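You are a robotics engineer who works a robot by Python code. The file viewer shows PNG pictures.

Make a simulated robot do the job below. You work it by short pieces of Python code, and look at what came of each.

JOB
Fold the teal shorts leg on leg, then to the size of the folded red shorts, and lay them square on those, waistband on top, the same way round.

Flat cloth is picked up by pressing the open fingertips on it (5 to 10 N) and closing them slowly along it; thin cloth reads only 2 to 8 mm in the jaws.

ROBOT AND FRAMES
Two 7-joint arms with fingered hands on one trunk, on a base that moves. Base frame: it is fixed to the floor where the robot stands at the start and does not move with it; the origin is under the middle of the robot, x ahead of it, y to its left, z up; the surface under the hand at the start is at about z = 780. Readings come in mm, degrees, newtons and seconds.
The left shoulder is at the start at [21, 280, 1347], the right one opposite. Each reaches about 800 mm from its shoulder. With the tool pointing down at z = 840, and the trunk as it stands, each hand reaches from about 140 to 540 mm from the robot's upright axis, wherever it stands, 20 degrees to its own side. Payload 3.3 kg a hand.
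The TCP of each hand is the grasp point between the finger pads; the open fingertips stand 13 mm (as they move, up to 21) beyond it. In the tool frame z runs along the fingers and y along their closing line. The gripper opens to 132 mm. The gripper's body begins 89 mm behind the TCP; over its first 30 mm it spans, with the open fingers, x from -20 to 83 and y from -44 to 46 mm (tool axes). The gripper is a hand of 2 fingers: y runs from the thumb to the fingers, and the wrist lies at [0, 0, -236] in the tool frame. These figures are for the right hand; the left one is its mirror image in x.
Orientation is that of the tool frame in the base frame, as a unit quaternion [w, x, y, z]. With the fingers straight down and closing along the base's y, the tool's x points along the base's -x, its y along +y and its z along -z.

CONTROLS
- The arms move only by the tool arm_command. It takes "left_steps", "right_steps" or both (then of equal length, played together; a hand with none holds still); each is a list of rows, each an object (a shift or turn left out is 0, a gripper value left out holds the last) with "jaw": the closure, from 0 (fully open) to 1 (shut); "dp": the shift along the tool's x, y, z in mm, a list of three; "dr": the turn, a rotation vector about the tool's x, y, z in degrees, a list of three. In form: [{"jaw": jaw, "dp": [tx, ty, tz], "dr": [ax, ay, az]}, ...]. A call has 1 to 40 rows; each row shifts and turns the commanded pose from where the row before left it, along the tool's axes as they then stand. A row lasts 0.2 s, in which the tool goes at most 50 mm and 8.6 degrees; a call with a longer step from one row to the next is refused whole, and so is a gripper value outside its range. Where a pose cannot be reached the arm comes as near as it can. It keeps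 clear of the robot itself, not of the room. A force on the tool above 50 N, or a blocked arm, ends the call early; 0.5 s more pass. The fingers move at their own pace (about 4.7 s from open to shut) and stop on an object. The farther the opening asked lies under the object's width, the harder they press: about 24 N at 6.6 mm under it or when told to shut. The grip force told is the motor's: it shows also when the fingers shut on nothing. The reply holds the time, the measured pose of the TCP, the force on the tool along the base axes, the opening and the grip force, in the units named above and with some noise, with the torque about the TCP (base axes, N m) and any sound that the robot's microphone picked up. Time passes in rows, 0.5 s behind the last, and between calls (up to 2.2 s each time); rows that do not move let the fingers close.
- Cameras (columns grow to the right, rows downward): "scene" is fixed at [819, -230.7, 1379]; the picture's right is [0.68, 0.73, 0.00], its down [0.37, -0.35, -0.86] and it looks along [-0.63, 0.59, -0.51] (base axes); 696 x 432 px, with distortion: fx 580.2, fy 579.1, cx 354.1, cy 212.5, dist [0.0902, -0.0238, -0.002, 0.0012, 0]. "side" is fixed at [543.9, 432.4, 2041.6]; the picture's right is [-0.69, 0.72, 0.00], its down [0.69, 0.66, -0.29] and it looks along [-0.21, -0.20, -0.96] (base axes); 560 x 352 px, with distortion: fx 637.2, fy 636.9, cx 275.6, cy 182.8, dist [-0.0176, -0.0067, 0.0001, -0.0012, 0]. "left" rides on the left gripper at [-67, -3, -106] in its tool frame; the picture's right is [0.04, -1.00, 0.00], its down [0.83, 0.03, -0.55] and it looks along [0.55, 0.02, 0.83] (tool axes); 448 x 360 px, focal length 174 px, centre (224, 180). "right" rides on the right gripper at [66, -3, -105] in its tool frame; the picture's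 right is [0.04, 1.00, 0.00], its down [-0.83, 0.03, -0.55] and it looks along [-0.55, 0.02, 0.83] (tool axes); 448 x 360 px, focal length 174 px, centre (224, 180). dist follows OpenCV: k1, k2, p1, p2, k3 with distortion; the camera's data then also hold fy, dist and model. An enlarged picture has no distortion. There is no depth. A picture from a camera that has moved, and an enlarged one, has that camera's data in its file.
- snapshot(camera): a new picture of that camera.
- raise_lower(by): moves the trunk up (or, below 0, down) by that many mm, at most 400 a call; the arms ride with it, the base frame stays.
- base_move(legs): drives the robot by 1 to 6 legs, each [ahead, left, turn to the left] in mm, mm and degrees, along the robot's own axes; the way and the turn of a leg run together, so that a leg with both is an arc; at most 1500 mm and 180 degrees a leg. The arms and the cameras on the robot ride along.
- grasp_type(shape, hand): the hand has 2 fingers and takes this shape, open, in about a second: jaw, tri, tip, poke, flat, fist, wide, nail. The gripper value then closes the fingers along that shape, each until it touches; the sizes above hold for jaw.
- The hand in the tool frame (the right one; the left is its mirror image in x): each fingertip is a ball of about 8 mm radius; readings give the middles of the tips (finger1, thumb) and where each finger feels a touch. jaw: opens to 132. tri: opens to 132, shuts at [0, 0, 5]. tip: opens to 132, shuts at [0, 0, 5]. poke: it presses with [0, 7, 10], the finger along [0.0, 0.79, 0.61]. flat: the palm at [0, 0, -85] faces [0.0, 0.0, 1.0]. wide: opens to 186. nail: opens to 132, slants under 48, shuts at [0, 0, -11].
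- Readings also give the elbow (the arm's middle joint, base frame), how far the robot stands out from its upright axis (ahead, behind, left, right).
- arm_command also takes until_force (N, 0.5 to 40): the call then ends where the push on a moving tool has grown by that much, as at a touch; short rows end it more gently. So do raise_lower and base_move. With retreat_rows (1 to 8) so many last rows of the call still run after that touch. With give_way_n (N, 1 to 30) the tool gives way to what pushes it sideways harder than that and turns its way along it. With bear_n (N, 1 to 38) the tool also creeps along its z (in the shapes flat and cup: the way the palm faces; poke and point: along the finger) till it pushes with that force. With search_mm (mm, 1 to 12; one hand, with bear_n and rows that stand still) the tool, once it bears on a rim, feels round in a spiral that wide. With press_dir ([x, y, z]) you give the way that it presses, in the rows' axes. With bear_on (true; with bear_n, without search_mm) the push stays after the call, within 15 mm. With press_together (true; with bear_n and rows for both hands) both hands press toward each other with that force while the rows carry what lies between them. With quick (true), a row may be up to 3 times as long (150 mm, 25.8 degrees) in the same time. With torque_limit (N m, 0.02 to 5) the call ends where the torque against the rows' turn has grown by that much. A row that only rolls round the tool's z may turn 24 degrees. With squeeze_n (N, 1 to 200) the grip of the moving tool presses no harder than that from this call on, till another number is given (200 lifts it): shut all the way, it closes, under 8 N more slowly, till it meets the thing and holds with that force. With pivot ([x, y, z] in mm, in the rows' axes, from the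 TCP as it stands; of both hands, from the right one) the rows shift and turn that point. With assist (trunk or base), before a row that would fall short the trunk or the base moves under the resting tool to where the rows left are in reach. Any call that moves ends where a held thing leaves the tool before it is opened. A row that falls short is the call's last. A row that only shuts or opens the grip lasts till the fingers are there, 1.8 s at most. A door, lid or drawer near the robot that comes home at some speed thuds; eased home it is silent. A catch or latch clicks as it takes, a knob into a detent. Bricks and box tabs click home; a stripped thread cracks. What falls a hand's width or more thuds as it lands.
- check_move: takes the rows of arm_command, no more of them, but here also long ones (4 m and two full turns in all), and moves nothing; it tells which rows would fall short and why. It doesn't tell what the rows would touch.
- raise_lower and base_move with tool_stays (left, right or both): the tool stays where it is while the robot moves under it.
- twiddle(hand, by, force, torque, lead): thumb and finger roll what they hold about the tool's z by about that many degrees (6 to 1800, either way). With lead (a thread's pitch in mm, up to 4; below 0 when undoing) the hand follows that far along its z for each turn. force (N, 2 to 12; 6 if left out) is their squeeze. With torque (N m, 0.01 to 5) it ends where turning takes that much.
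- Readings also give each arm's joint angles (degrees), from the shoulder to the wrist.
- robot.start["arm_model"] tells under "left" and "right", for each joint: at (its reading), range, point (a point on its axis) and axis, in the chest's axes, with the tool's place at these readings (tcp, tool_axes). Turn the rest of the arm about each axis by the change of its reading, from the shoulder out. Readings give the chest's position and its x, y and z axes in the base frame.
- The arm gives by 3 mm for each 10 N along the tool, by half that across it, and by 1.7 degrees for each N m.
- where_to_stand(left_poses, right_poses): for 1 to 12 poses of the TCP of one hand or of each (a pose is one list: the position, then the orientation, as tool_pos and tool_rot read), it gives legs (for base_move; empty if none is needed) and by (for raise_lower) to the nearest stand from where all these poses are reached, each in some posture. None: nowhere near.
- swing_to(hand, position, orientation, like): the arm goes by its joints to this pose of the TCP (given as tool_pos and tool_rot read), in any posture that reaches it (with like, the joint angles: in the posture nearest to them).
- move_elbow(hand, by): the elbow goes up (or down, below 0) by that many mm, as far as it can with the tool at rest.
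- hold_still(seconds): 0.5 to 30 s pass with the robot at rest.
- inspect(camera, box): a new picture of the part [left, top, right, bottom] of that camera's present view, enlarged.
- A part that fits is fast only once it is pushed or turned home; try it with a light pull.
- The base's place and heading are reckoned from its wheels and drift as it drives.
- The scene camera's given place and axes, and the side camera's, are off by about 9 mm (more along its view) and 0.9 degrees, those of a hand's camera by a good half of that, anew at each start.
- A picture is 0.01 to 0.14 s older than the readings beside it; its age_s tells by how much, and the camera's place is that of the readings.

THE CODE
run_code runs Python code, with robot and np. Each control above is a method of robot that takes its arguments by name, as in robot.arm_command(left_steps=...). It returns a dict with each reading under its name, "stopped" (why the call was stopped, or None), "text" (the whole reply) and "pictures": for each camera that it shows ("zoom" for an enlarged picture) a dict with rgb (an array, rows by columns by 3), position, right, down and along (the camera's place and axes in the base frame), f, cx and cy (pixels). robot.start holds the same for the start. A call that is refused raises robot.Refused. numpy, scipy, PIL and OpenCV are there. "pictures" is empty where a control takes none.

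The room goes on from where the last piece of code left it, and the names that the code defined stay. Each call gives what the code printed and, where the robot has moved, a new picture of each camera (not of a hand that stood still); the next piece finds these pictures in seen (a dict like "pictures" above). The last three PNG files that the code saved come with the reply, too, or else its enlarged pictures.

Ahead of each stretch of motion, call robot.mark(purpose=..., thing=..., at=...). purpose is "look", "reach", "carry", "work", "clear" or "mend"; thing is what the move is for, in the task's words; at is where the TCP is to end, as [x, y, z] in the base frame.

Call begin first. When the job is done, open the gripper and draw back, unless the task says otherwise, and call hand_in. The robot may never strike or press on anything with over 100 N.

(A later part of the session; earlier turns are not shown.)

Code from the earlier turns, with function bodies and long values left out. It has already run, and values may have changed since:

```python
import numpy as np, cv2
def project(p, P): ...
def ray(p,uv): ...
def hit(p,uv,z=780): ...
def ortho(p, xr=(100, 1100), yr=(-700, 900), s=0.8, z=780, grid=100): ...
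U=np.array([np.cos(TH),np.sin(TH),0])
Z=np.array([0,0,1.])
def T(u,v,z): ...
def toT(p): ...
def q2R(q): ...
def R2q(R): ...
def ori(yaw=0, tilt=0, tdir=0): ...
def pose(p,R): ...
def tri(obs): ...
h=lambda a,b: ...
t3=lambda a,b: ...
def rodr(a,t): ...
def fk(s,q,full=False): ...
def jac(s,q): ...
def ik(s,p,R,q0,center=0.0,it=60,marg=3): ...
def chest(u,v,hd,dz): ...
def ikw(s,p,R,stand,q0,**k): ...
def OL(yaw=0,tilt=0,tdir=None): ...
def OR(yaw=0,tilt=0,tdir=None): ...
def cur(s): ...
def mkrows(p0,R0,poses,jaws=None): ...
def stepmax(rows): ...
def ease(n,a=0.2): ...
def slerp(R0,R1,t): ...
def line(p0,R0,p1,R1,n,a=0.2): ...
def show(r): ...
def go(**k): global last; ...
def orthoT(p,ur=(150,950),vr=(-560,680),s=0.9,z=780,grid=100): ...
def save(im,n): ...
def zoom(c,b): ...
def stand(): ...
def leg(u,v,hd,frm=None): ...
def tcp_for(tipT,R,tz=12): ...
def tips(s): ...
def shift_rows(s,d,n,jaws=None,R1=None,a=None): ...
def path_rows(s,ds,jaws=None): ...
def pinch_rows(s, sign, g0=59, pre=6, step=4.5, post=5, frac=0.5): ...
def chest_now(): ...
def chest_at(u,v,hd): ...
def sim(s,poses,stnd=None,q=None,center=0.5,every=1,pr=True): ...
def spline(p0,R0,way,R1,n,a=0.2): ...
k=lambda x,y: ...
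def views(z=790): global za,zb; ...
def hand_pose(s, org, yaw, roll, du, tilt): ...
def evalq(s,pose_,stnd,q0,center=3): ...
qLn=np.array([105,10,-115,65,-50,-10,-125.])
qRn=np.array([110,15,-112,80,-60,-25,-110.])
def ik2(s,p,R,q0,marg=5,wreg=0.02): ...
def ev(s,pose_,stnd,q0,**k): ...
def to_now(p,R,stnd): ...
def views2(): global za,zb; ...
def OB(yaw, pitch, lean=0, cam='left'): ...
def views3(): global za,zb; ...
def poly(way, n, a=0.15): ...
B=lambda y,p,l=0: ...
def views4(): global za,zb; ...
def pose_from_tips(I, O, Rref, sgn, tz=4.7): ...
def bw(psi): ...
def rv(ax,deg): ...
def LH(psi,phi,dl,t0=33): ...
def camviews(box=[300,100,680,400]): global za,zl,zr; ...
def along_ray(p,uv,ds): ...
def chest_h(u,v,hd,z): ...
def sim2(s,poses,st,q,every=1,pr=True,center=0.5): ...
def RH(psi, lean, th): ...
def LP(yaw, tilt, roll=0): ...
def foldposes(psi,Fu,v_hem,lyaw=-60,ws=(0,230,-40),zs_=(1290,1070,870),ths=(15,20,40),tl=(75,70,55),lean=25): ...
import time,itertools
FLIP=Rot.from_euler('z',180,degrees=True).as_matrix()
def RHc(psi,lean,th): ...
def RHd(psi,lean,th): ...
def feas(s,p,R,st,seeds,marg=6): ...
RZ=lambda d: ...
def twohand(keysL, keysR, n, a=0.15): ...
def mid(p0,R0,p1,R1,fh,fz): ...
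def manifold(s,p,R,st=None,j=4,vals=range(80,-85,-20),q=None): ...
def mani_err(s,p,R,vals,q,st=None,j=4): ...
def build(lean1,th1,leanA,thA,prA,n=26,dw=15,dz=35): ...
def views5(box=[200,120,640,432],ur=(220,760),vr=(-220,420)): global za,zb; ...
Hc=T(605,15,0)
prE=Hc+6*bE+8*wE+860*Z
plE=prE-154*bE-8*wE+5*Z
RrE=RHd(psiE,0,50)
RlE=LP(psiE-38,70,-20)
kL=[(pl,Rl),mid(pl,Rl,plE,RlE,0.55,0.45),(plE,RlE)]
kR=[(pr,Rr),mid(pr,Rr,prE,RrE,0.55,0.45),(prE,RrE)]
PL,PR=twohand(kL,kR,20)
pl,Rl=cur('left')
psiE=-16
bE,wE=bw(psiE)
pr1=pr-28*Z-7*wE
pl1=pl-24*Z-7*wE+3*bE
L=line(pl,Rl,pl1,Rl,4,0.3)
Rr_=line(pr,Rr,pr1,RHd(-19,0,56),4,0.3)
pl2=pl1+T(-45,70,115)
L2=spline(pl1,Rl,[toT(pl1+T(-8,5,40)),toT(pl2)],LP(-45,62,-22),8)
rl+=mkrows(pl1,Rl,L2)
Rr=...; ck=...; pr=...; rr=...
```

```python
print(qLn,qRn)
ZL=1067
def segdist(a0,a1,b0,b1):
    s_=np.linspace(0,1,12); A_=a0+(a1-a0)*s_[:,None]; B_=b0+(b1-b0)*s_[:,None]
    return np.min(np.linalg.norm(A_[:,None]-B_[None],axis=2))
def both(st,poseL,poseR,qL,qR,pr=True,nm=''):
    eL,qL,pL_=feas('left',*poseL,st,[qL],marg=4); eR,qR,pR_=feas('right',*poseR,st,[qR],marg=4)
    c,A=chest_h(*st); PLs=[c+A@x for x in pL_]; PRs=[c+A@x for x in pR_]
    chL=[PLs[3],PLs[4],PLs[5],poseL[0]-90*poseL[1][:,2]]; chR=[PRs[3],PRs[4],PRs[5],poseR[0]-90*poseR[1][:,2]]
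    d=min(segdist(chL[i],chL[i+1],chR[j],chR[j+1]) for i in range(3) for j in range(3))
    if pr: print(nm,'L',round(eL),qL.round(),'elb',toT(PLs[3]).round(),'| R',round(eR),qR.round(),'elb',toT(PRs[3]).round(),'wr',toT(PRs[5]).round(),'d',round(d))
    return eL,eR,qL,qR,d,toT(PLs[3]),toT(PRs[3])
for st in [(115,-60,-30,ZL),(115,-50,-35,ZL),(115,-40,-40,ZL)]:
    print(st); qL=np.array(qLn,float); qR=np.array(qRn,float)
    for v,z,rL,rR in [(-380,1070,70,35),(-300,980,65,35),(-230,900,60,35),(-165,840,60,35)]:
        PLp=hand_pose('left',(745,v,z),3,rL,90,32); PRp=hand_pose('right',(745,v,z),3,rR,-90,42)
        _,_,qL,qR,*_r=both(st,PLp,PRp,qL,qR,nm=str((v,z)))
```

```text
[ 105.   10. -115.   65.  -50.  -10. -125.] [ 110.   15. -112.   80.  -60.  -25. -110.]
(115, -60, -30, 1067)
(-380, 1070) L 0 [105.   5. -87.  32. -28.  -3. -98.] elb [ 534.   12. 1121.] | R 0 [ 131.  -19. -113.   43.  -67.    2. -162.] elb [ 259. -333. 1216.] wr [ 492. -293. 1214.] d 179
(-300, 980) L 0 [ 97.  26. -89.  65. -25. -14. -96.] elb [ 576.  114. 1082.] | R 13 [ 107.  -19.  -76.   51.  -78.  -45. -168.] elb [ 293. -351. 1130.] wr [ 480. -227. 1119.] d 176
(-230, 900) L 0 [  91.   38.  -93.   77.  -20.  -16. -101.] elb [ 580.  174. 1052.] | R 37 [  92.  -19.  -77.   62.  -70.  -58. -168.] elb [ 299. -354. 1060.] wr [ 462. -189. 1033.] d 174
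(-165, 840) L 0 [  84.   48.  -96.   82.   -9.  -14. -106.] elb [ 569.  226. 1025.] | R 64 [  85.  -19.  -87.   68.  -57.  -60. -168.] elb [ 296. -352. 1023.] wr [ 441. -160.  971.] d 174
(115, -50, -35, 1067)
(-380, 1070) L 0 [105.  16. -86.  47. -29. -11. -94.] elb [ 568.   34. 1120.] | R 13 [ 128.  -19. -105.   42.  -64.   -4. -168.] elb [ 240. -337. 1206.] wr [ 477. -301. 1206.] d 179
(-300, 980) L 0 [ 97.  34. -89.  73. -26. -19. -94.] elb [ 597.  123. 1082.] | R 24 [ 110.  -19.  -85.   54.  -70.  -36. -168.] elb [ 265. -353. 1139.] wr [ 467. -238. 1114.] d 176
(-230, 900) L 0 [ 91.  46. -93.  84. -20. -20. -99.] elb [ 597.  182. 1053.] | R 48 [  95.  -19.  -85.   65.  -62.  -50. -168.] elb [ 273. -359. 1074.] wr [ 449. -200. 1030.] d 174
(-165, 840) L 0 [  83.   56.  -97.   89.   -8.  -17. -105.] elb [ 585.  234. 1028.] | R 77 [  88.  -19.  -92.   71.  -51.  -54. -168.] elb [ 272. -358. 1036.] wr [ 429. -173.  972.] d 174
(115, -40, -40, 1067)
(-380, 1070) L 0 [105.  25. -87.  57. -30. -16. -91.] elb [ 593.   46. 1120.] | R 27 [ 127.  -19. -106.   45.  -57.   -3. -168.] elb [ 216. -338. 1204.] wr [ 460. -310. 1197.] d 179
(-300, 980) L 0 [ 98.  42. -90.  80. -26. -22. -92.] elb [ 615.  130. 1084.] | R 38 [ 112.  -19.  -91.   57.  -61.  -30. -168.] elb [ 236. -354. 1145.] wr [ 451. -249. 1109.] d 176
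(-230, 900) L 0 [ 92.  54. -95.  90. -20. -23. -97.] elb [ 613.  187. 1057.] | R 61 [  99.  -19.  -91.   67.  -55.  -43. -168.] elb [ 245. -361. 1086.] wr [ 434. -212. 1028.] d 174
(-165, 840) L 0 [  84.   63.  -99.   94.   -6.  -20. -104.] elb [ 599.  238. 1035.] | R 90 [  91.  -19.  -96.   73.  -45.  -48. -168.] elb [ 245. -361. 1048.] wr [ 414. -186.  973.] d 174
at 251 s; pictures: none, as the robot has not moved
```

```python
def hp(s,org,yaw,roll,du,tilt,flip=False,yo=0):
    p,R=hand_pose(s,org,yaw,roll,du,tilt)
    if yo:
        Ry=RZ(yaw)@rv(U,-roll); R=rv(Ry@Z,yo)@R
    return p,(R@FLIP if flip else R)
path=[(-365,1060),(-270,950),(-165,840)]
res=[]
t0=time.time()
for st in [(115,v,hd,ZL) for v in (-20,-60,-100) for hd in (-20,-25,-30)]:
    bl=1e9
    for rL,tL in [(60,35),(60,45),(75,45)]:
        q=np.array(qLn,float); wl=0
        for v,z in path:
            e,q,_=feas('left',*hp('left',(745,v,z),3,rL,85,tL),st,[q],marg=4); wl=max(wl,e)
        if wl<bl: bl=wl; bpar=(rL,tL)
    out=[]
    for flip in (False,True):
      for rR in (0,15,30):
        for yo in (0,20):
            q=np.array(qRn,float); q[6]+=180*flip; wr=0
            for v,z in path:
                e,q,_=feas('right',*hp('right',(745,v,z),3,rR,-90,42,flip,yo),st,[q],marg=4); wr=max(wr,e)
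            out.append(round(wr))
    print(st,'L',round(bl),bpar,'R',out)
print(time.time()-t0)
```

```text
(115, -20, -20, 1067) L 34 (75, 45) R [0, 0, 0, 0, 7, 0, 0, 0, 0, 0, 0, 0]
(115, -20, -25, 1067) L 10 (75, 45) R [0, 0, 1, 0, 22, 9, 0, 0, 1, 0, 8, 6]
(115, -20, -30, 1067) L 0 (75, 45) R [0, 0, 18, 4, 38, 28, 0, 0, 17, 3, 26, 22]
(115, -60, -20, 1067) L 6 (75, 45) R [0, 0, 5, 0, 26, 9, 0, 0, 5, 0, 9, 8]
(115, -60, -25, 1067) L 0 (75, 45) R [0, 0, 19, 1, 41, 26, 0, 0, 18, 1, 27, 23]
(115, -60, -30, 1067) L 0 (60, 45) R [15, 0, 35, 20, 57, 44, 15, 0, 34, 18, 45, 39]
(115, -100, -20, 1067) L 0 (75, 45) R [0, 0, 23, 1, 46, 28, 0, 0, 18, 1, 30, 27]
(115, -100, -25, 1067) L 0 (75, 45) R [15, 0, 38, 18, 61, 45, 15, 0, 36, 18, 48, 42]
(115, -100, -30, 1067) L 0 (75, 45) R [32, 13, 54, 37, 76, 63, 33, 13, 52, 35, 65, 57]
3.6089742183685303
at 251 s; pictures: none, as the robot has not moved
```

```python
qRf=np.array(qRn,float); qRf[6]+=180
for zc in (1067,1150):
  for st in [(-130,245,-24,zc),(-100,250,-22,zc),(-130,270,-24,zc)]:
    print(st); qL=np.array(qLn,float); qR=qRf.copy()
    for v,z,rL,rR in [(132,793,0,0),(100,930,25,10),(60,1090,50,20)]:
        _,_,qL,qR,*_r=both(st,hp('left',(438,v,z),0,rL,90,36),hp('right',(438,v,z),0,rR,-88,42,True,8),qL,qR,nm=str((v,z)))
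st=(115,-60,-24,1067); print(st)
for v,z,rL,rR in [(-365,1070,75,35),(-270,950,70,22),(-165,840,65,10)]:
    _,_,qL,qR,*_r=both(st,hp('left',(745,v,z),3,rL,88,43),hp('right',(745,v,z),3,rR,-90,42,True,10),qL,qR,nm=str((v,z)))
```

```text
(-130, 245, -24, 1067)
(132, 793) L 0 [  99.   -9. -116.   35.  -65.  -10. -109.] elb [ 250.  302. 1076.] | R 0 [  99.   -9. -104.   84.  -54.  -31.   56.] elb [  80.  -81. 1079.] wr [193. 110. 969.] d 153
(100, 930) L 0 [111.  11. -99.  64. -62. -14. -96.] elb [ 287.  395. 1147.] | R 0 [118. -10. -94.  83. -72. -16.  58.] elb [  60.  -67. 1176.] wr [ 193.  109. 1107.] d 158
(60, 1090) L 0 [118.  17. -87.  64. -56. -10. -90.] elb [ 281.  427. 1185.] | R 0 [140. -13. -95.  62. -80.   7.  39.] elb [   8.  -26. 1262.] wr [ 193.   99. 1262.] d 166
(-100, 250, -22, 1067)
(132, 793) L 0 [ 100.  -11. -115.   42.  -68.  -12. -103.] elb [ 271.  311. 1082.] | R 0 [ 102.   -5. -107.   97.  -57.  -34.   68.] elb [ 117.  -85. 1098.] wr [193. 110. 969.] d 153
(100, 930) L 0 [112.   8. -99.  68. -64. -15. -91.] elb [ 305.  400. 1152.] | R 0 [122.  -5. -97.  97. -74. -15.  70.] elb [  89.  -75. 1197.] wr [ 193.  109. 1107.] d 158
(60, 1090) L 0 [119.  14. -87.  68. -57. -12. -86.] elb [ 301.  434. 1189.] | R 0 [144.  -5. -96.  79. -80.   8.  50.] elb [  27.  -48. 1282.] wr [ 193.   99. 1263.] d 166
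(-130, 270, -24, 1067)
(132, 793) L 2 [ 100.  -19. -143.   28.  -56.   13.  -95.] elb [ 221.  295. 1070.] | R 0 [  99.   -4. -105.   87.  -52.  -30.   55.] elb [  75.  -78. 1082.] wr [193. 110. 969.] d 145
(100, 930) L 0 [ 118.    3. -118.   60.  -52.   -1.  -86.] elb [ 265.  386. 1171.] | R 0 [118.  -5. -96.  87. -70. -15.  57.] elb [  55.  -64. 1179.] wr [ 193.  109. 1107.] d 158
(60, 1090) L 0 [ 125.   10. -106.   60.  -45.    1.  -80.] elb [ 261.  427. 1211.] | R 0 [139.  -9. -94.  66. -80.   5.  38.] elb [   8.  -25. 1262.] wr [ 193.   99. 1262.] d 166
(-130, 245, -24, 1150)
(132, 793) L 2 [  84.  -19. -143.   16.  -52.    8. -101.] elb [ 209.  277. 1085.] | R 0 [  81.   -7. -105.   76.  -42.  -39.   38.] elb [  67.  -81. 1084.] wr [193. 110. 969.] d 148
(100, 930) L 0 [ 102.   11. -106.   65.  -52.  -18.  -95.] elb [ 290.  394. 1188.] | R 0 [101.  -9. -94.  82. -71. -31.  52.] elb [  73.  -75. 1185.] wr [ 193.  109. 1107.] d 158
(60, 1090) L 0 [109.  20. -94.  73. -45. -16. -88.] elb [ 293.  442. 1228.] | R 0 [126. -10. -93.  75. -80.  -8.  47.] elb [  35.  -53. 1302.] wr [ 193.   99. 1263.] d 166
(-100, 250, -22, 1150)
(132, 793) L 0 [  83.  -18. -114.   19.  -58.  -16. -117.] elb [ 237.  290. 1094.] | R 0 [  85.   -3. -109.   88.  -46.  -43.   49.] elb [ 106.  -91. 1097.] wr [193. 110. 969.] d 153
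(100, 930) L 0 [ 98.   9. -95.  67. -58. -26. -97.] elb [ 313.  403. 1171.] | R 0 [105.  -5. -98.  96. -74. -30.  66.] elb [ 108.  -80. 1206.] wr [ 193.  109. 1107.] d 158
(60, 1090) L 0 [104.  17. -83.  76. -52. -23. -91.] elb [ 318.  446. 1210.] | R 0 [131.  -4. -95.  90. -80.  -5.  58.] elb [  57.  -67. 1324.] wr [ 193.   99. 1263.] d 166
(-130, 270, -24, 1150)
(132, 793) L 14 [  85.  -19. -143.   19.  -49.    7.  -98.] elb [ 210.  301. 1091.] | R 0 [  86.   -5. -111.   79.  -39.  -35.   42.] elb [  67.  -71. 1103.] wr [193. 110. 969.] d 150
(100, 930) L 0 [ 106.    3. -119.   58.  -46.   -8.  -87.] elb [ 273.  383. 1204.] | R 0 [ 104.   -5. -100.   86.  -66.  -27.   54.] elb [  67.  -69. 1201.] wr [ 193.  109. 1107.] d 158
(60, 1090) L 0 [ 115.   14. -107.   68.  -38.   -9.  -80.] elb [ 279.  438. 1252.] | R 0 [125.  -5. -92.  78. -80. -10.  45.] elb [  33.  -51. 1300.] wr [ 193.   99. 1263.] d 166
(115, -60, -24, 1067)
(-365, 1070) L 0 [ 106.   -6. -105.   31.  -18.  -11.  -78.] elb [ 499.   10. 1118.] | R 0 [ 131.   -8. -104.   52.  -73.   -1.   11.] elb [ 276. -370. 1230.] wr [ 495. -300. 1230.] d 152
(-270, 950) L 0 [ 101.   18. -113.   68.   -7.  -27.  -80.] elb [ 550.  120. 1089.] | R 0 [ 118.  -10. -100.   64.  -68.  -11.   30.] elb [ 306. -370. 1175.] wr [ 497. -243. 1123.] d 159
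(-165, 840) L 0 [  94.   32. -124.   79.   10.  -28.  -91.] elb [ 555.  194. 1049.] | R 0 [100. -19. -96.  57. -59. -23.  32.] elb [ 328. -333. 1088.] wr [ 499. -174. 1018.] d 165
at 251 s; pictures: none, as the robot has not moved
```

```python
S2=(-105,250,-23)
def to_now_h(p,R,st):
    c,A=chest_h(*st); c0,A0=chest_now(); return c0+A0@A.T@(p-c),A0@A.T@R
pl,Rl=cur('left'); pr,Rr=cur('right')
preL=to_now_h(*hp('left',(438,140,900),0,0,90,36),S2+(1075,))
lowL=to_now_h(*hp('left',(438,132,790),0,0,90,36),S2+(1075,))
print(toT(preL[0]).round())
n=16
PL=poly([(pl,Rl),preL],n)
P0=T(545,126,0); Rp=OR(42,42)
PR=poly([(pr,Rr),(T(535,60,905),slerp(Rr,Rp,0.65)),(P0+828*Z,Rp)],n)
rl=mkrows(pl,Rl,PL,[1-60/132]+[None]*(n-1)); rr=mkrows(pr,Rr,PR,[1-100/132]+[None]*(n-1)); print(stepmax(rl),stepmax(rr))
sim('left',PL,every=5); q=sim('right',PR,every=5)
print(robot.check_move(left_steps=rl,right_steps=rr)['text'][:300])
print(robot.check_move(left_steps=mkrows(pl,Rl,PL+line(*preL,*lowL,5)))['text'][:300])
P1=T(453,2,0); Rp1=RZ(15.5)@Rp
SL=line(P0+797*Z,Rp,P1+797*Z,Rp1,14)
sim('right',SL,q=q,every=6)
print(robot.check_move(right_steps=mkrows(pr,Rr,PR+[(P0+797*Z,Rp)]+SL))['text'][:300])
```

```text
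[ 585.  303. 1058.]
(np.float64(18.0), np.float64(5.1)) (np.float64(17.9), np.float64(5.7))
  left 0 [427. 135. 959.] [  96.   36. -125.  120.    5.  -24. -159.] err 0 0 elb [ 177.  489. 1208.] wr [ 277.  277. 1072.]
  left 5 [481. 193. 993.] [ 108.   29. -115.  117.  -32.  -33. -118.] err 0 0 elb [ 197.  458. 1267.] wr [ 308.  257. 1140.]
  left 10 [ 538.  253. 1028.] [ 114.   13. -109.   94.  -63.  -20.  -94.] err 0 0 elb [ 228.  386. 1305.] wr [ 379.  230. 1202.]
  left 15 [ 585.  303. 1058.] [ 113.   -8. -115.   47.  -74.   -3. -102.] err 0 0 elb [ 254.  282. 1297.] wr [ 466.  216. 1242.]
  right 0 [586. -50. 923.] [ 102.   44. -121.   97.  -24.    1.  -92.] err 0 0 elb [ 388. -384. 1230.] wr [ 514. -190. 1099.]
  right 5 [547.  22. 920.] [ 101.   31. -116.  103.  -33.  -16. -104.] err 0 0 elb [ 408. -320. 1234.] wr [ 460. -100. 1102.]
  right 10 [534.  85. 884.] [  95.   15. -116.   95.  -36.  -27. -120.] err 0 0 elb [ 414. -241. 1209.] wr [ 429.  -26. 1064.]
  right 15 [545. 126. 828.] [  87.    4. -120.   79.  -29.  -30. -138.] err 0 0 elb [ 401. -186. 1166.] wr [ 428.   20. 1004.]
every row is in reach
left fingertips at the last pose, as now bent (base frame): [[494.0, 434.0, 1053.0], [534.0, 399.0, 1055.0]]
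right fingertips at the last pose, as now bent (base frame): [[530.0, 221.0, 824.0], [489.0, 251.0, 824.0]]
every row is in reach
left fingertips at the last pose, as now bent (base frame): [[505.0, 431.0, 943.0], [544.0, 397.0, 945.0]]
  right 0 [542. 123. 797.] [  83.    4. -123.   76.  -24.  -30. -142.] err 0 0 elb [ 398. -185. 1144.] wr [426.  16. 973.]
  right 6 [499.  64. 797.] [  85.   17. -127.   97.  -15.  -36. -152.] err 0 0 elb [ 410. -256. 1153.] wr [397. -57. 973.]
  right 12 [456.   5. 797.] [  87.   30. -135.  111.   -2.  -36. -168.] err 0 0 elb [ 407. -319. 1159.] wr [ 370. -127.  973.]
  right 13 [453.   2. 797.] [  87.   30. -136.  112.   -1.  -36. -169.] err 0 0 elb [ 407. -320. 1162.] wr [ 368. -131.  973.]
every row is in reach
right fingertips at the last pose, as now bent (base frame): [[467.0, 87.0, 794.0], [420.0, 106.0, 794.0]]
at 251 s; pictures: scene, side
```

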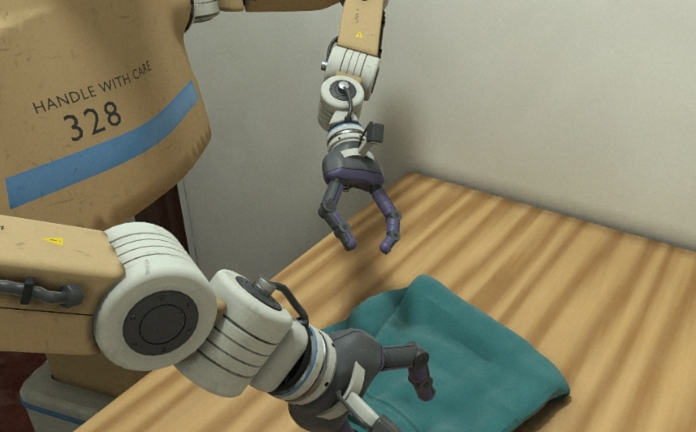

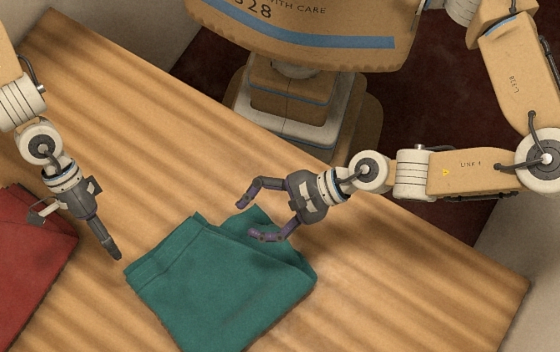

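```python
n=24
Rp=OR(36,33)@FLIP
PL=poly([(pl,Rl),preL],n)
PR=poly([(pr,Rr),(T(540,60,925),slerp(Rr,Rp,0.75)),(P0+832*Z,Rp)],n)
rl=mkrows(pl,Rl,PL,[1-60/132]+[None]*(n-1)); rr=mkrows(pr,Rr,PR,[1-100/132]+[None]*(n-1)); print(stepmax(rl),stepmax(rr))
q=sim('right',PR,every=6)
ck=robot.check_move(left_steps=rl,right_steps=rr)['text']; print(ck[:300])
Rp1=RZ(15.5)@Rp; SL=line(P0+797*Z,Rp,P1+797*Z,Rp1,10); sim('right',SL,q=q,every=9)
ck2=robot.check_move(right_steps=mkrows(pr,Rr,PR+[(P0+797*Z,Rp)]+SL))['text']; print(ck2[:200])
if 'every row is in reach' in ck and 'every row is in reach' in ck2 and stepmax(rr)[1]<8.6:
    robot.mark(purpose='reach',thing='folded teal shorts',at=[float(x) for x in P0+797*Z])
    go(left_steps=rl,right_steps=rr)
    print(tips('right'))
    views5([230,200,620,432],(300,740),(-120,380))
```

```text
(np.float64(12.0), np.float64(3.4)) (np.float64(12.7), np.float64(7.9))
  right 0 [588. -53. 924.] [ 102.   44. -120.   97.  -24.    1.  -88.] err 0 0 elb [ 387. -388. 1228.] wr [ 514. -194. 1099.]
  right 6 [559.   7. 934.] [  94.   37. -103.  105.  -40.  -22.  -37.] err 0 0 elb [ 403. -349. 1205.] wr [ 458. -116. 1109.]
  right 12 [539.  64. 923.] [ 88.  19. -93.  97. -61. -32.  20.] err 0 0 elb [ 414. -259. 1186.] wr [ 428.  -29. 1109.]
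  right 18 [539. 105. 873.] [ 81.   8. -91.  80. -59. -34.  29.] err 0 0 elb [ 403. -205. 1149.] wr [ 432.   23. 1067.]
  right 23 [545. 126. 832.] [ 75.   2. -89.  66. -54. -35.  29.] err 0 0 elb [ 388. -175. 1119.] wr [ 441.   50. 1030.]
every row is in reach
left fingertips at the last pose, as now bent (base frame): [[495.0, 434.0, 1054.0], [534.0, 399.0, 1055.0]]
right fingertips at the last pose, as now bent (base frame): [[491.0, 252.0, 828.0], [529.0, 218.0, 828.0]]
  right 0 [541. 120. 797.] [ 71.   3. -92.  65. -47. -35.  25.] err 0 0 elb [ 383. -181. 1100.] wr [438.  43. 995.]
  right 9 [453.   2. 797.] [ 65.  33. -92. 109. -46. -42.  17.] err 0 0 elb [ 382. -335. 1087.] wr [373. -99. 995.]
every row is in reach
right fingertips at the last pose, as now bent (base frame): [[422.0, 107.0, 793.0], [467.0, 84.0, 793.0]]
stopped None t 256.5
left T [ 585.2  303.1 1057.8] F [0.5, 0.0, 0.4] gap 59.7 gf 0.1 q [118.3, -9.7, -126.0, 52.7, -68.6, 6.6, -94.0] elbowT [ 245.  277. 1314.]
right T [543.9 127.  832.7] F [-0.3, -0.2, -0.4] gap 100.2 gf 0.0 q [82.1, 1.7, -101.3, 70.1, -51.2, -28.2, 40.2] elbowT [ 393. -169. 1148.]
stand [20.2 -0.6] 15.0 chest z 1200.3 out [650.0, 290.0, 340.0, 340.0]
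[[512.  175.9 828.5]
 [581.2  81.8 828.3]]
at 256 s; pictures: scene, right, left, side, a.png, b.png
```

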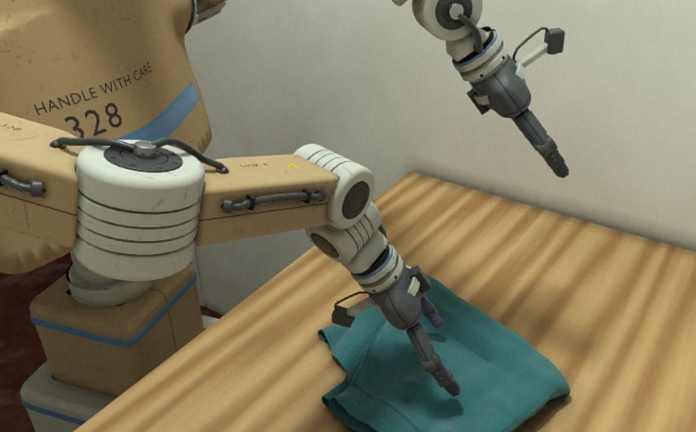

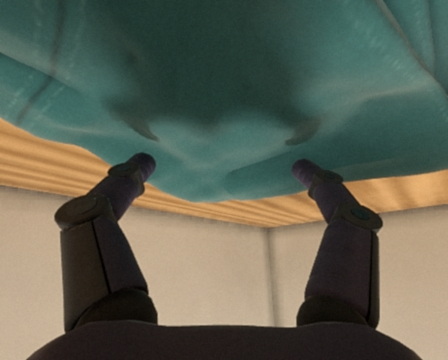

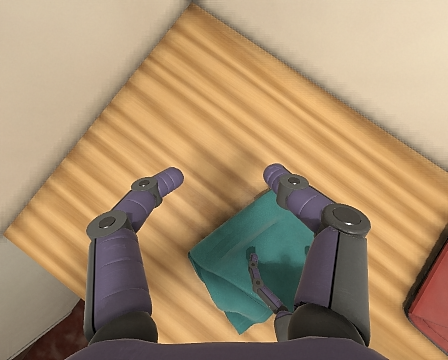

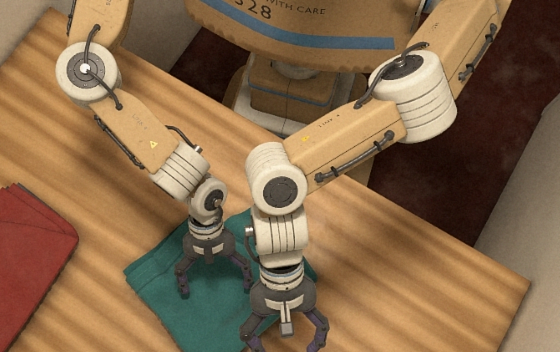

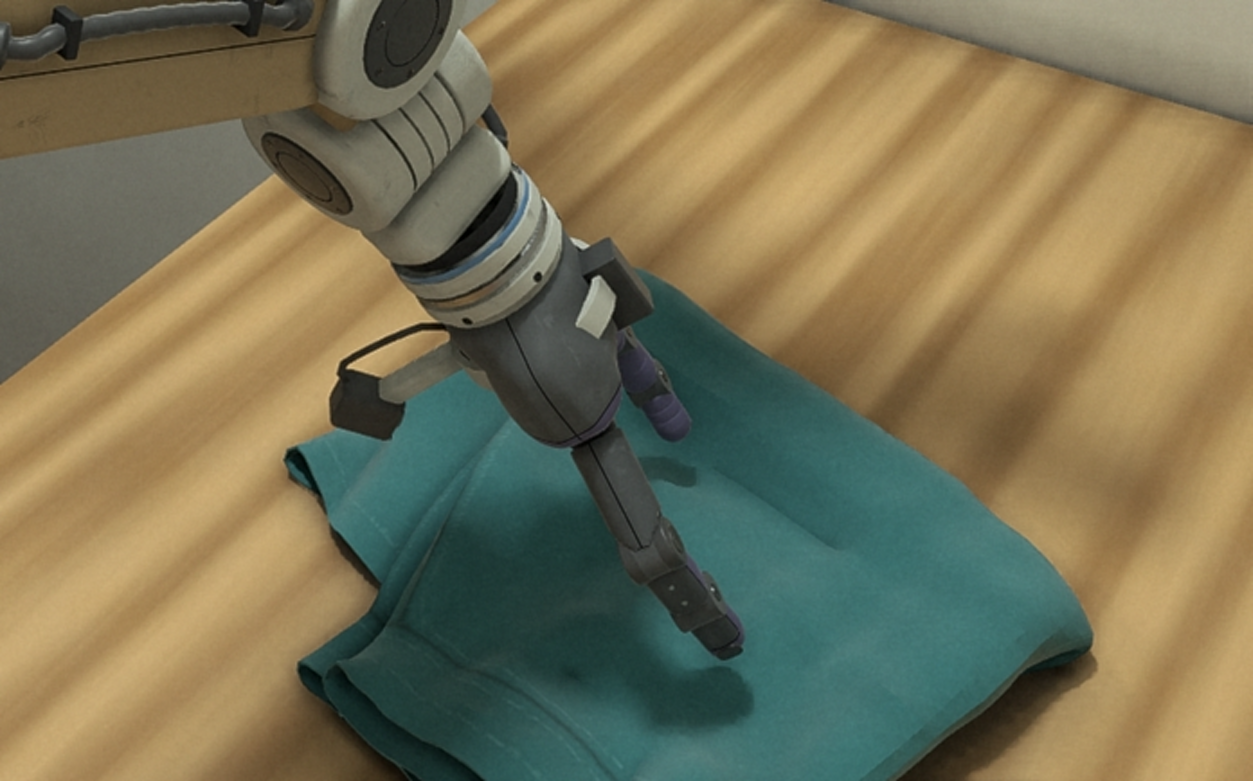

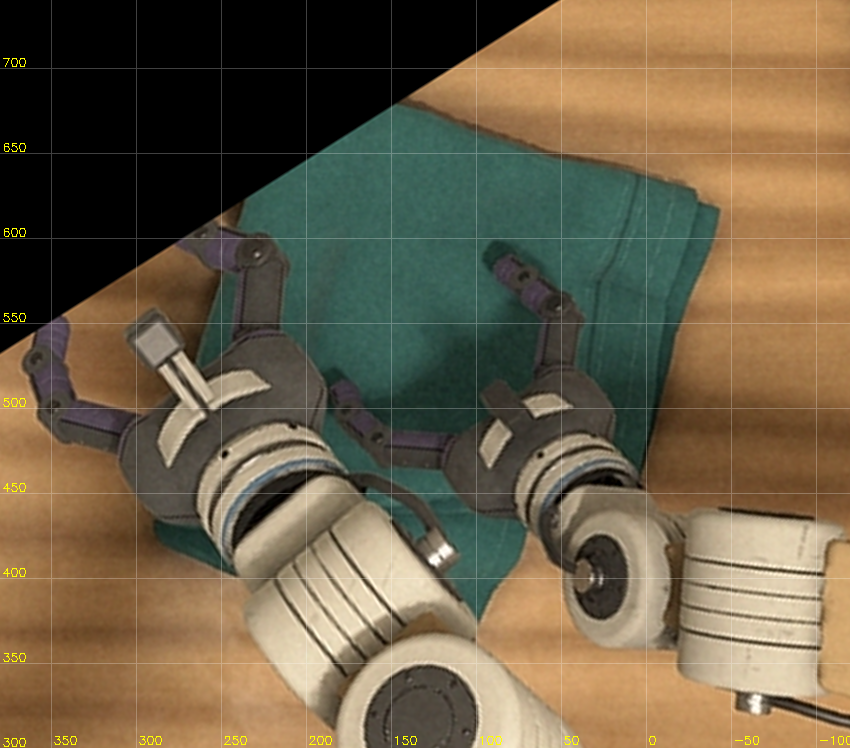

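```python
pr,Rr=cur('right')
robot.mark(purpose='carry',thing='folded teal shorts',at=[float(x) for x in P1+799*Z])
pA=pr-22*Z
f=0.35
pB=pA+(P1-P0)*f; RB=RZ(15.5*f)@Rr
rows=mkrows(pr,Rr,line(pr,Rr,pA,Rr,3,0.3))
go(right_steps=rows)
pr,Rr=cur('right')
rows=[{'dp':[0,0,0]} for _ in range(8)]+mkrows(pr,Rr,line(pr,Rr,pr+(P1-P0)*f,RZ(15.5*f)@Rr,8,0.3))
go(right_steps=rows,bear_n=6,press_dir=[float(x) for x in Rr.T@(-Z)])
print(tips('right'))
views5([230,200,620,432],(250,740),(-170,330))
```

```text
stopped None t 257.6
left T [ 585.   303.2 1057.7] F [0.4, 0.1, 0.4] gap 59.7 gf 0.0 q [118.2, -9.8, -126.0, 52.7, -68.7, 6.6, -93.9] elbowT [ 246.  276. 1314.]
right T [543.6 126.9 810.5] F [-0.3, -0.3, -0.3] gap 100.2 gf 0.0 q [79.5, 1.0, -102.9, 67.4, -47.5, -28.5, 37.8] elbowT [ 390. -167. 1134.]
stand [20.2 -0.6] 15.0 chest z 1200.3 out [650.0, 290.0, 340.0, 340.0]
stopped None t 261.3
left T [ 584.9  303.3 1057.6] F [0.3, -0.2, 0.3] gap 59.7 gf 0.2 q [118.2, -9.8, -126.1, 52.5, -68.6, 6.7, -94.0] elbowT [ 246.  276. 1314.]
right T [512.9  85.5 799.5] F [1.2, 2.9, 6.6] gap 99.3 gf 0.1 q [78.5, 11.7, -105.0, 85.2, -44.6, -34.0, 36.6] elbowT [ 402. -220. 1129.]
stand [20.2 -0.6] 15.0 chest z 1200.3 out [650.0, 290.0, 340.0, 380.0]
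[[477.  131.5 795.1]
 [554.   43.6 795.3]]
at 261 s; pictures: scene, right, side, a.png, b.png
```

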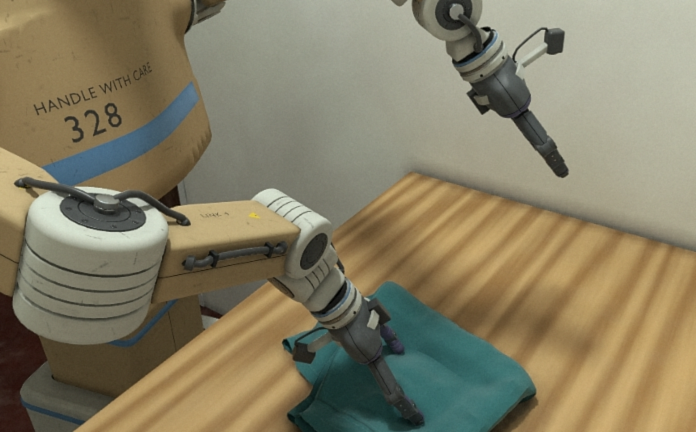

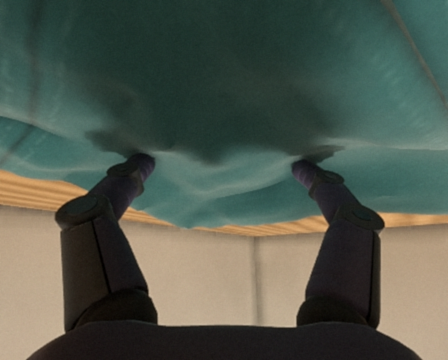

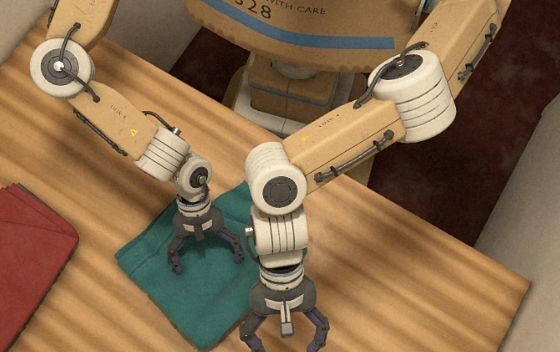

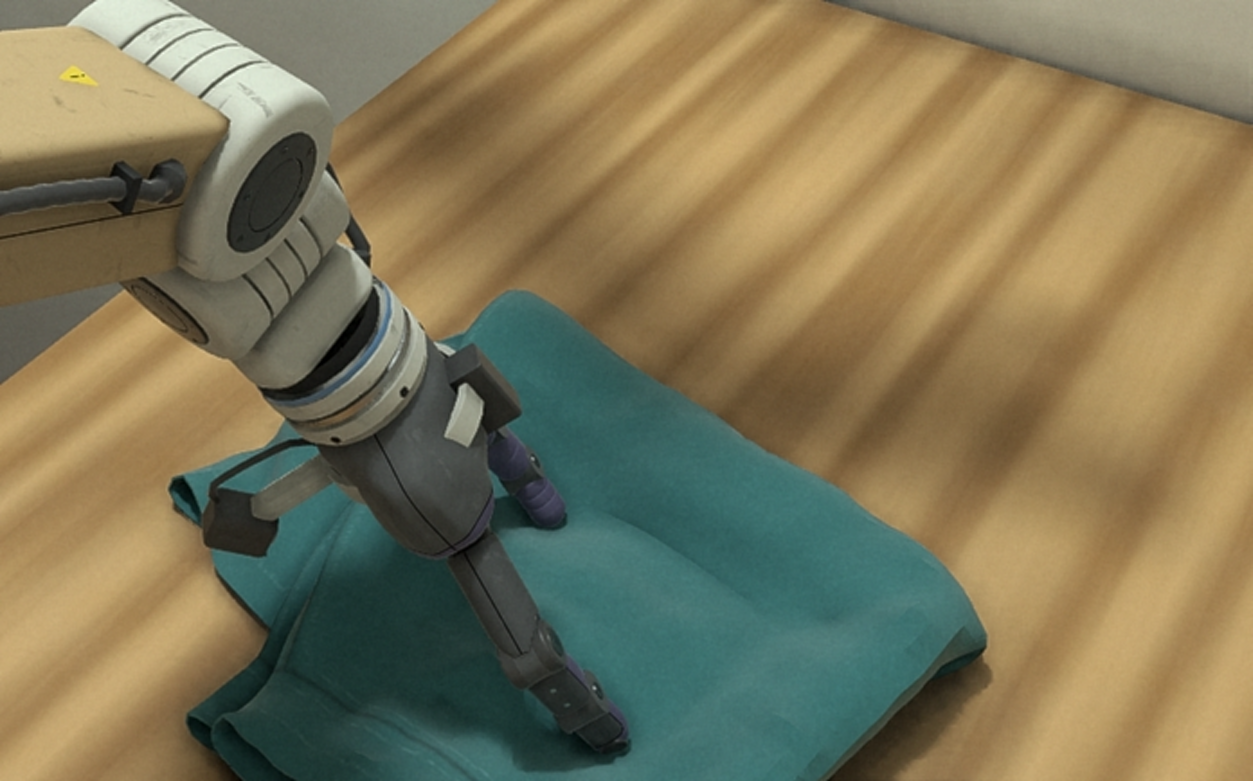

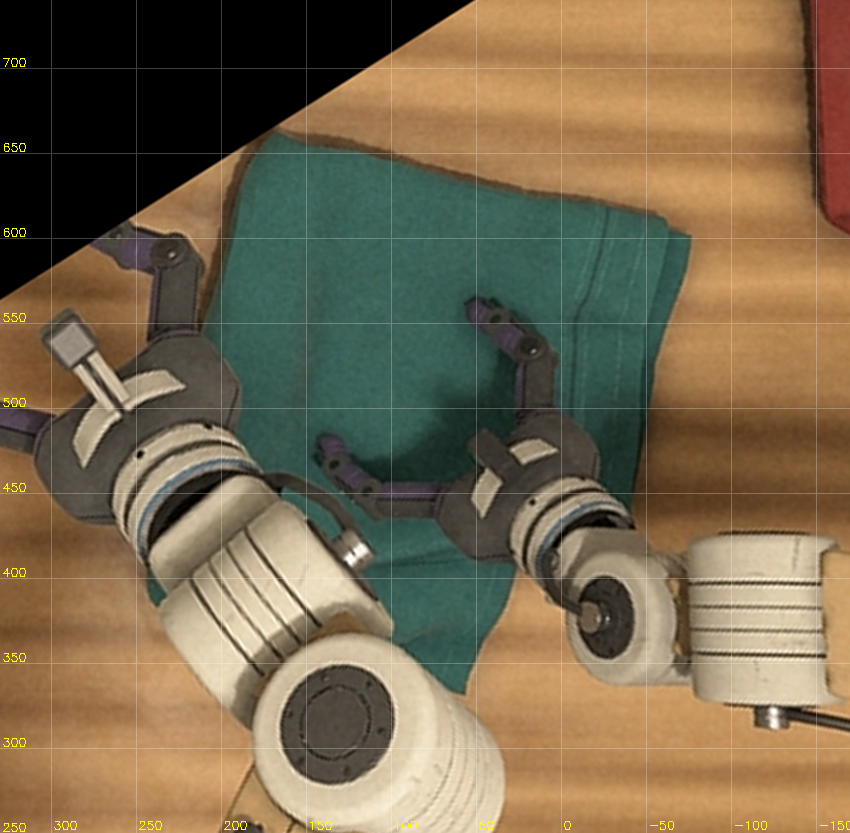

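```python
pr,Rr=cur('right')
rows=mkrows(pr,Rr,line(pr,Rr,pr+(P1-P0)*0.65+T(-3,3,0),RZ(11.5)@Rr,13,0.25))
go(right_steps=rows,bear_n=6,press_dir=[float(x) for x in Rr.T@(-Z)])
print(tips('right'))
pr,Rr=cur('right')
preR=to_now_h(*hp('right',(438,132,890),0,0,-88,42,True,8),S2+(1075,))
print(toT(preR[0]).round())
PR=poly([(pr,Rr),(pr+45*Z,Rr),preR],14)
rr=mkrows(pr,Rr,PR,[None]*3+[1-62/132]+[None]*10); print(stepmax(rr))
sim('right',PR,every=13)
print(robot.check_move(right_steps=rr)['text'][:200])
views5([130,200,520,432],(220,700),(-200,280))
```

```text
stopped None t 264.4
left T [ 585.1  302.7 1057.6] F [0.4, -0.2, 0.1] gap 59.7 gf 0.0 q [118.2, -9.9, -126.1, 52.4, -68.6, 6.7, -94.1] elbowT [ 246.  276. 1313.]
right T [450.5   6.4 799.7] F [1.3, 2.5, 5.0] gap 98.7 gf 0.0 q [78.4, 30.9, -109.6, 111.3, -36.9, -38.5, 24.5] elbowT [ 400. -319. 1132.]
stand [20.2 -0.6] 15.0 chest z 1200.3 out [650.0, 290.0, 340.0, 470.0]
[[406.   44.1 795.3]
 [499.3 -26.2 795.6]]
[ 450.  188. 1038.]
(np.float64(28.2), np.float64(1.2))
  right 0 [450.   6. 809.] [  79.   31. -108.  111.  -40.  -38.   26.] err 0 0 elb [ 402. -320. 1134.] wr [ 372.  -97. 1007.]
  right 13 [ 450.  188. 1038.] [108.  -4. -93.  95. -70. -26.  67.] err 0 0 elb [ 376. -145. 1282.] wr [ 332.   72. 1206.]
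every row is in reach
right fingertips at the last pose, as now bent (base frame): [[357.0, 307.0, 1030.0], [456.0, 245.0, 1032.0]]
at 264 s; pictures: scene, right, side, a.png, b.png
```

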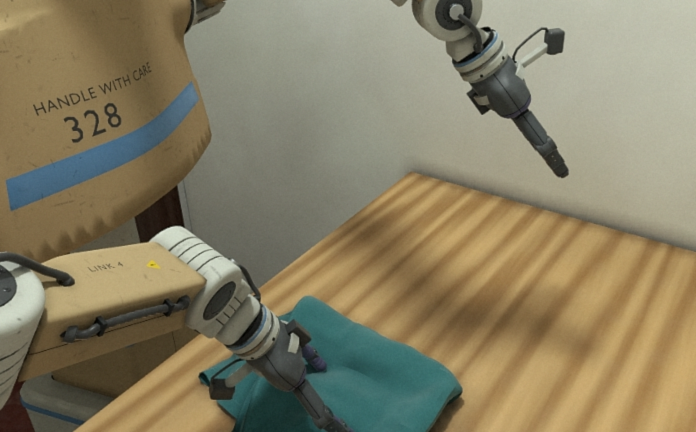

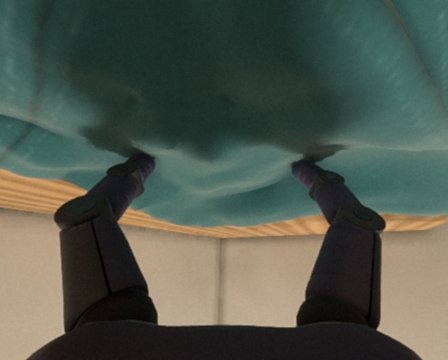

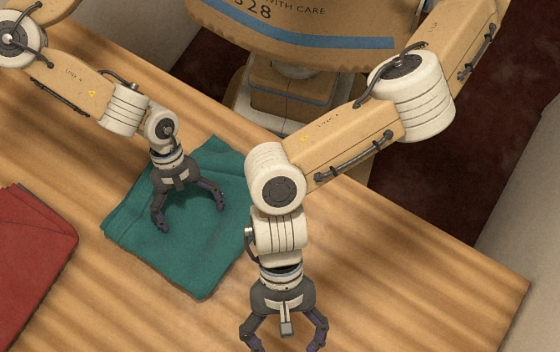

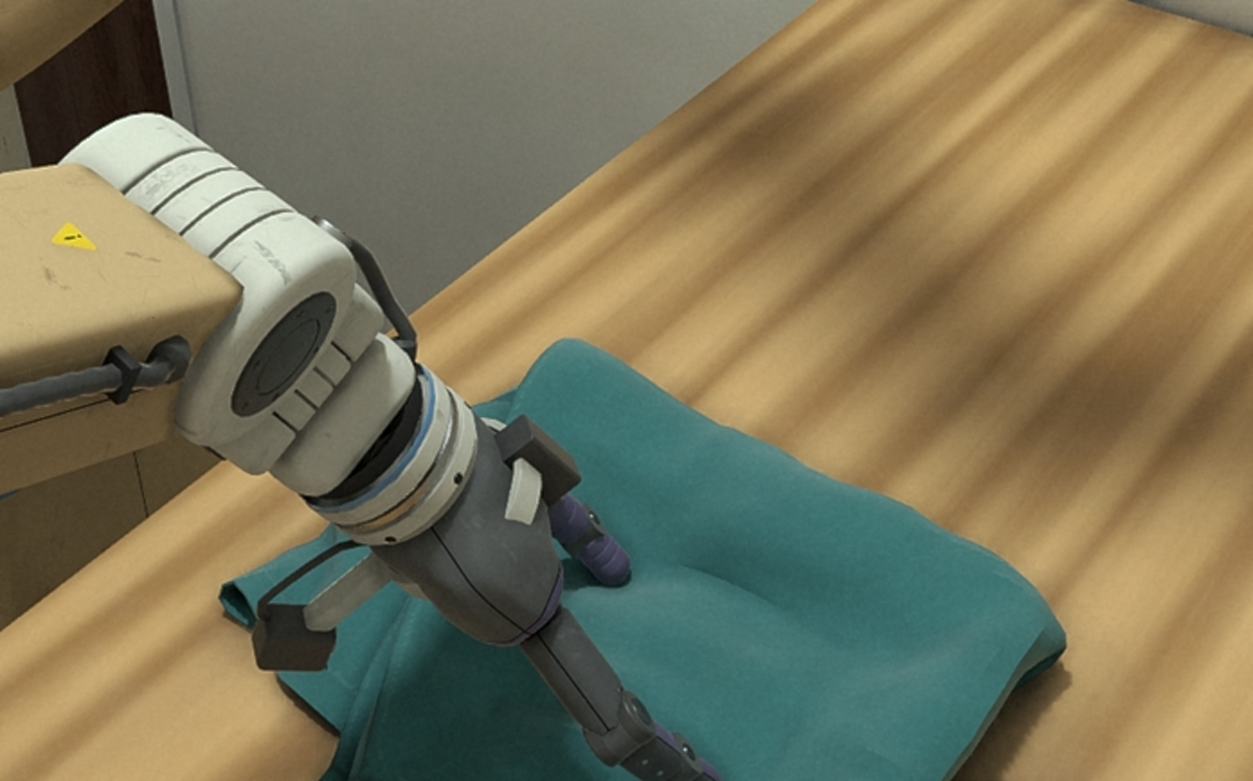

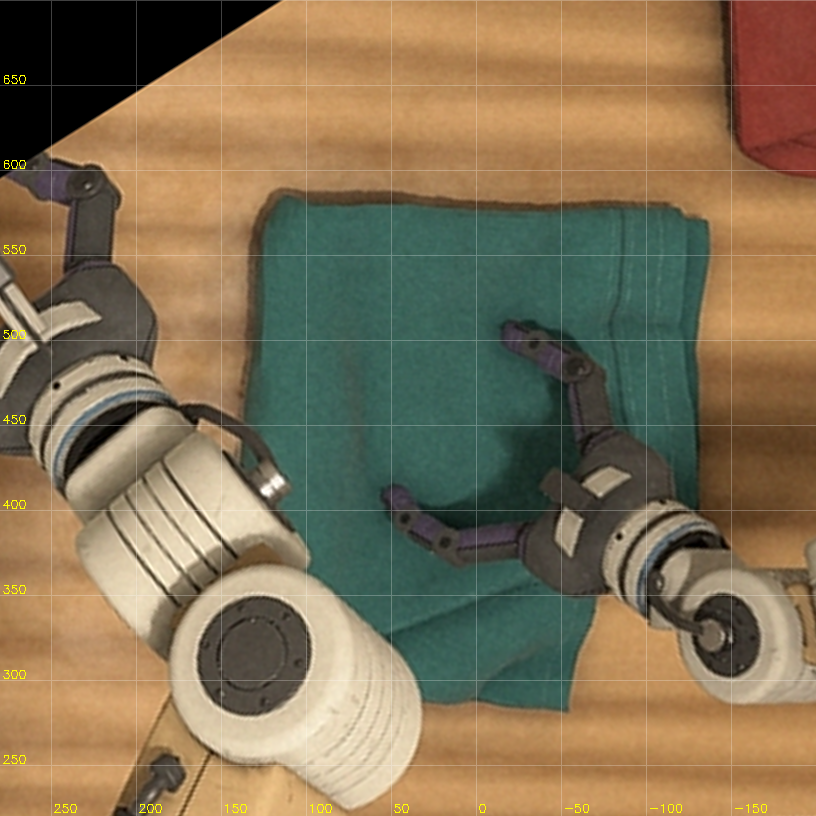

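```python
robot.mark(purpose='reach',thing='fold edge of the teal shorts',at=[float(x) for x in T(350,125,793)])
go(right_steps=rr)
last=robot.base_move(legs=[leg(*S2)]); show(last)
if last['stopped'] is None:
    last=robot.raise_lower(by=-128); show(last)
print(tips('left'),tips('right'))
views5([130,200,520,432],(220,700),(-200,280))
zr=robot.snapshot(camera='right')['pictures']['right']; z1=robot.snapshot(camera='left')['pictures']['left']
save(cv2.resize(np.hstack([z1['rgb'],zr['rgb']]),None,fx=1.8,fy=1.8,interpolation=cv2.INTER_CUBIC),'c')
```

```text
stopped None t 268.4
left T [ 585.3  303.4 1057.6] F [0.5, -0.1, 0.2] gap 59.7 gf 0.1 q [118.2, -9.9, -126.1, 52.2, -68.6, 6.9, -94.2] elbowT [ 246.  276. 1313.]
right T [ 450.9  185.8 1034.8] F [-0.5, -0.3, -0.1] gap 62.1 gf 0.0 q [108.9, -3.6, -92.9, 97.2, -69.9, -25.4, 68.7] elbowT [ 375. -145. 1285.]
stand [20.2 -0.6] 15.0 chest z 1199.4 out [650.0, 290.0, 340.0, 340.0]
stopped None t 270.9
left T [ 530.7  151.9 1057.7] F [0.4, -0.6, -0.1] gap 59.7 gf 0.1 q [118.3, -9.9, -126.1, 52.3, -68.7, 6.9, -94.2] elbowT [ 245.  337. 1313.]
right T [ 352.7  140.9 1034.4] F [-0.4, 0.1, -0.5] gap 62.1 gf 0.1 q [108.8, -3.7, -93.0, 97.1, -69.9, -25.4, 68.7] elbowT [  91.  -77. 1285.]
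stand [-100.4  252.8] -22.4 chest z 1199.4 out [650.0, 310.0, 340.0, 340.0]
stopped None t 273.0
left T [530.1 151.9 931.1] F [0.6, -0.6, 0.3] gap 59.7 gf 0.0 q [120.8, -7.1, -119.0, 55.8, -73.3, 1.0, -94.6] elbowT [ 261.  342. 1185.]
right T [352.4 140.7 907. ] F [-0.4, -0.2, -0.4] gap 62.1 gf 0.0 q [101.2, -4.6, -79.0, 96.7, -84.6, -33.9, 66.2] elbowT [ 111.  -81. 1110.]
stand [-100.3  252.7] -22.4 chest z 1070.4 out [650.0, 310.0, 340.0, 340.0]
[[531.6 190.2 927. ]
 [533.1 113.9 928.7]] [[350.4 180.3 902.4]
 [361.6 101.3 904. ]]
at 273 s; pictures: scene, right, left, side, a.png, b.png, c.png
```

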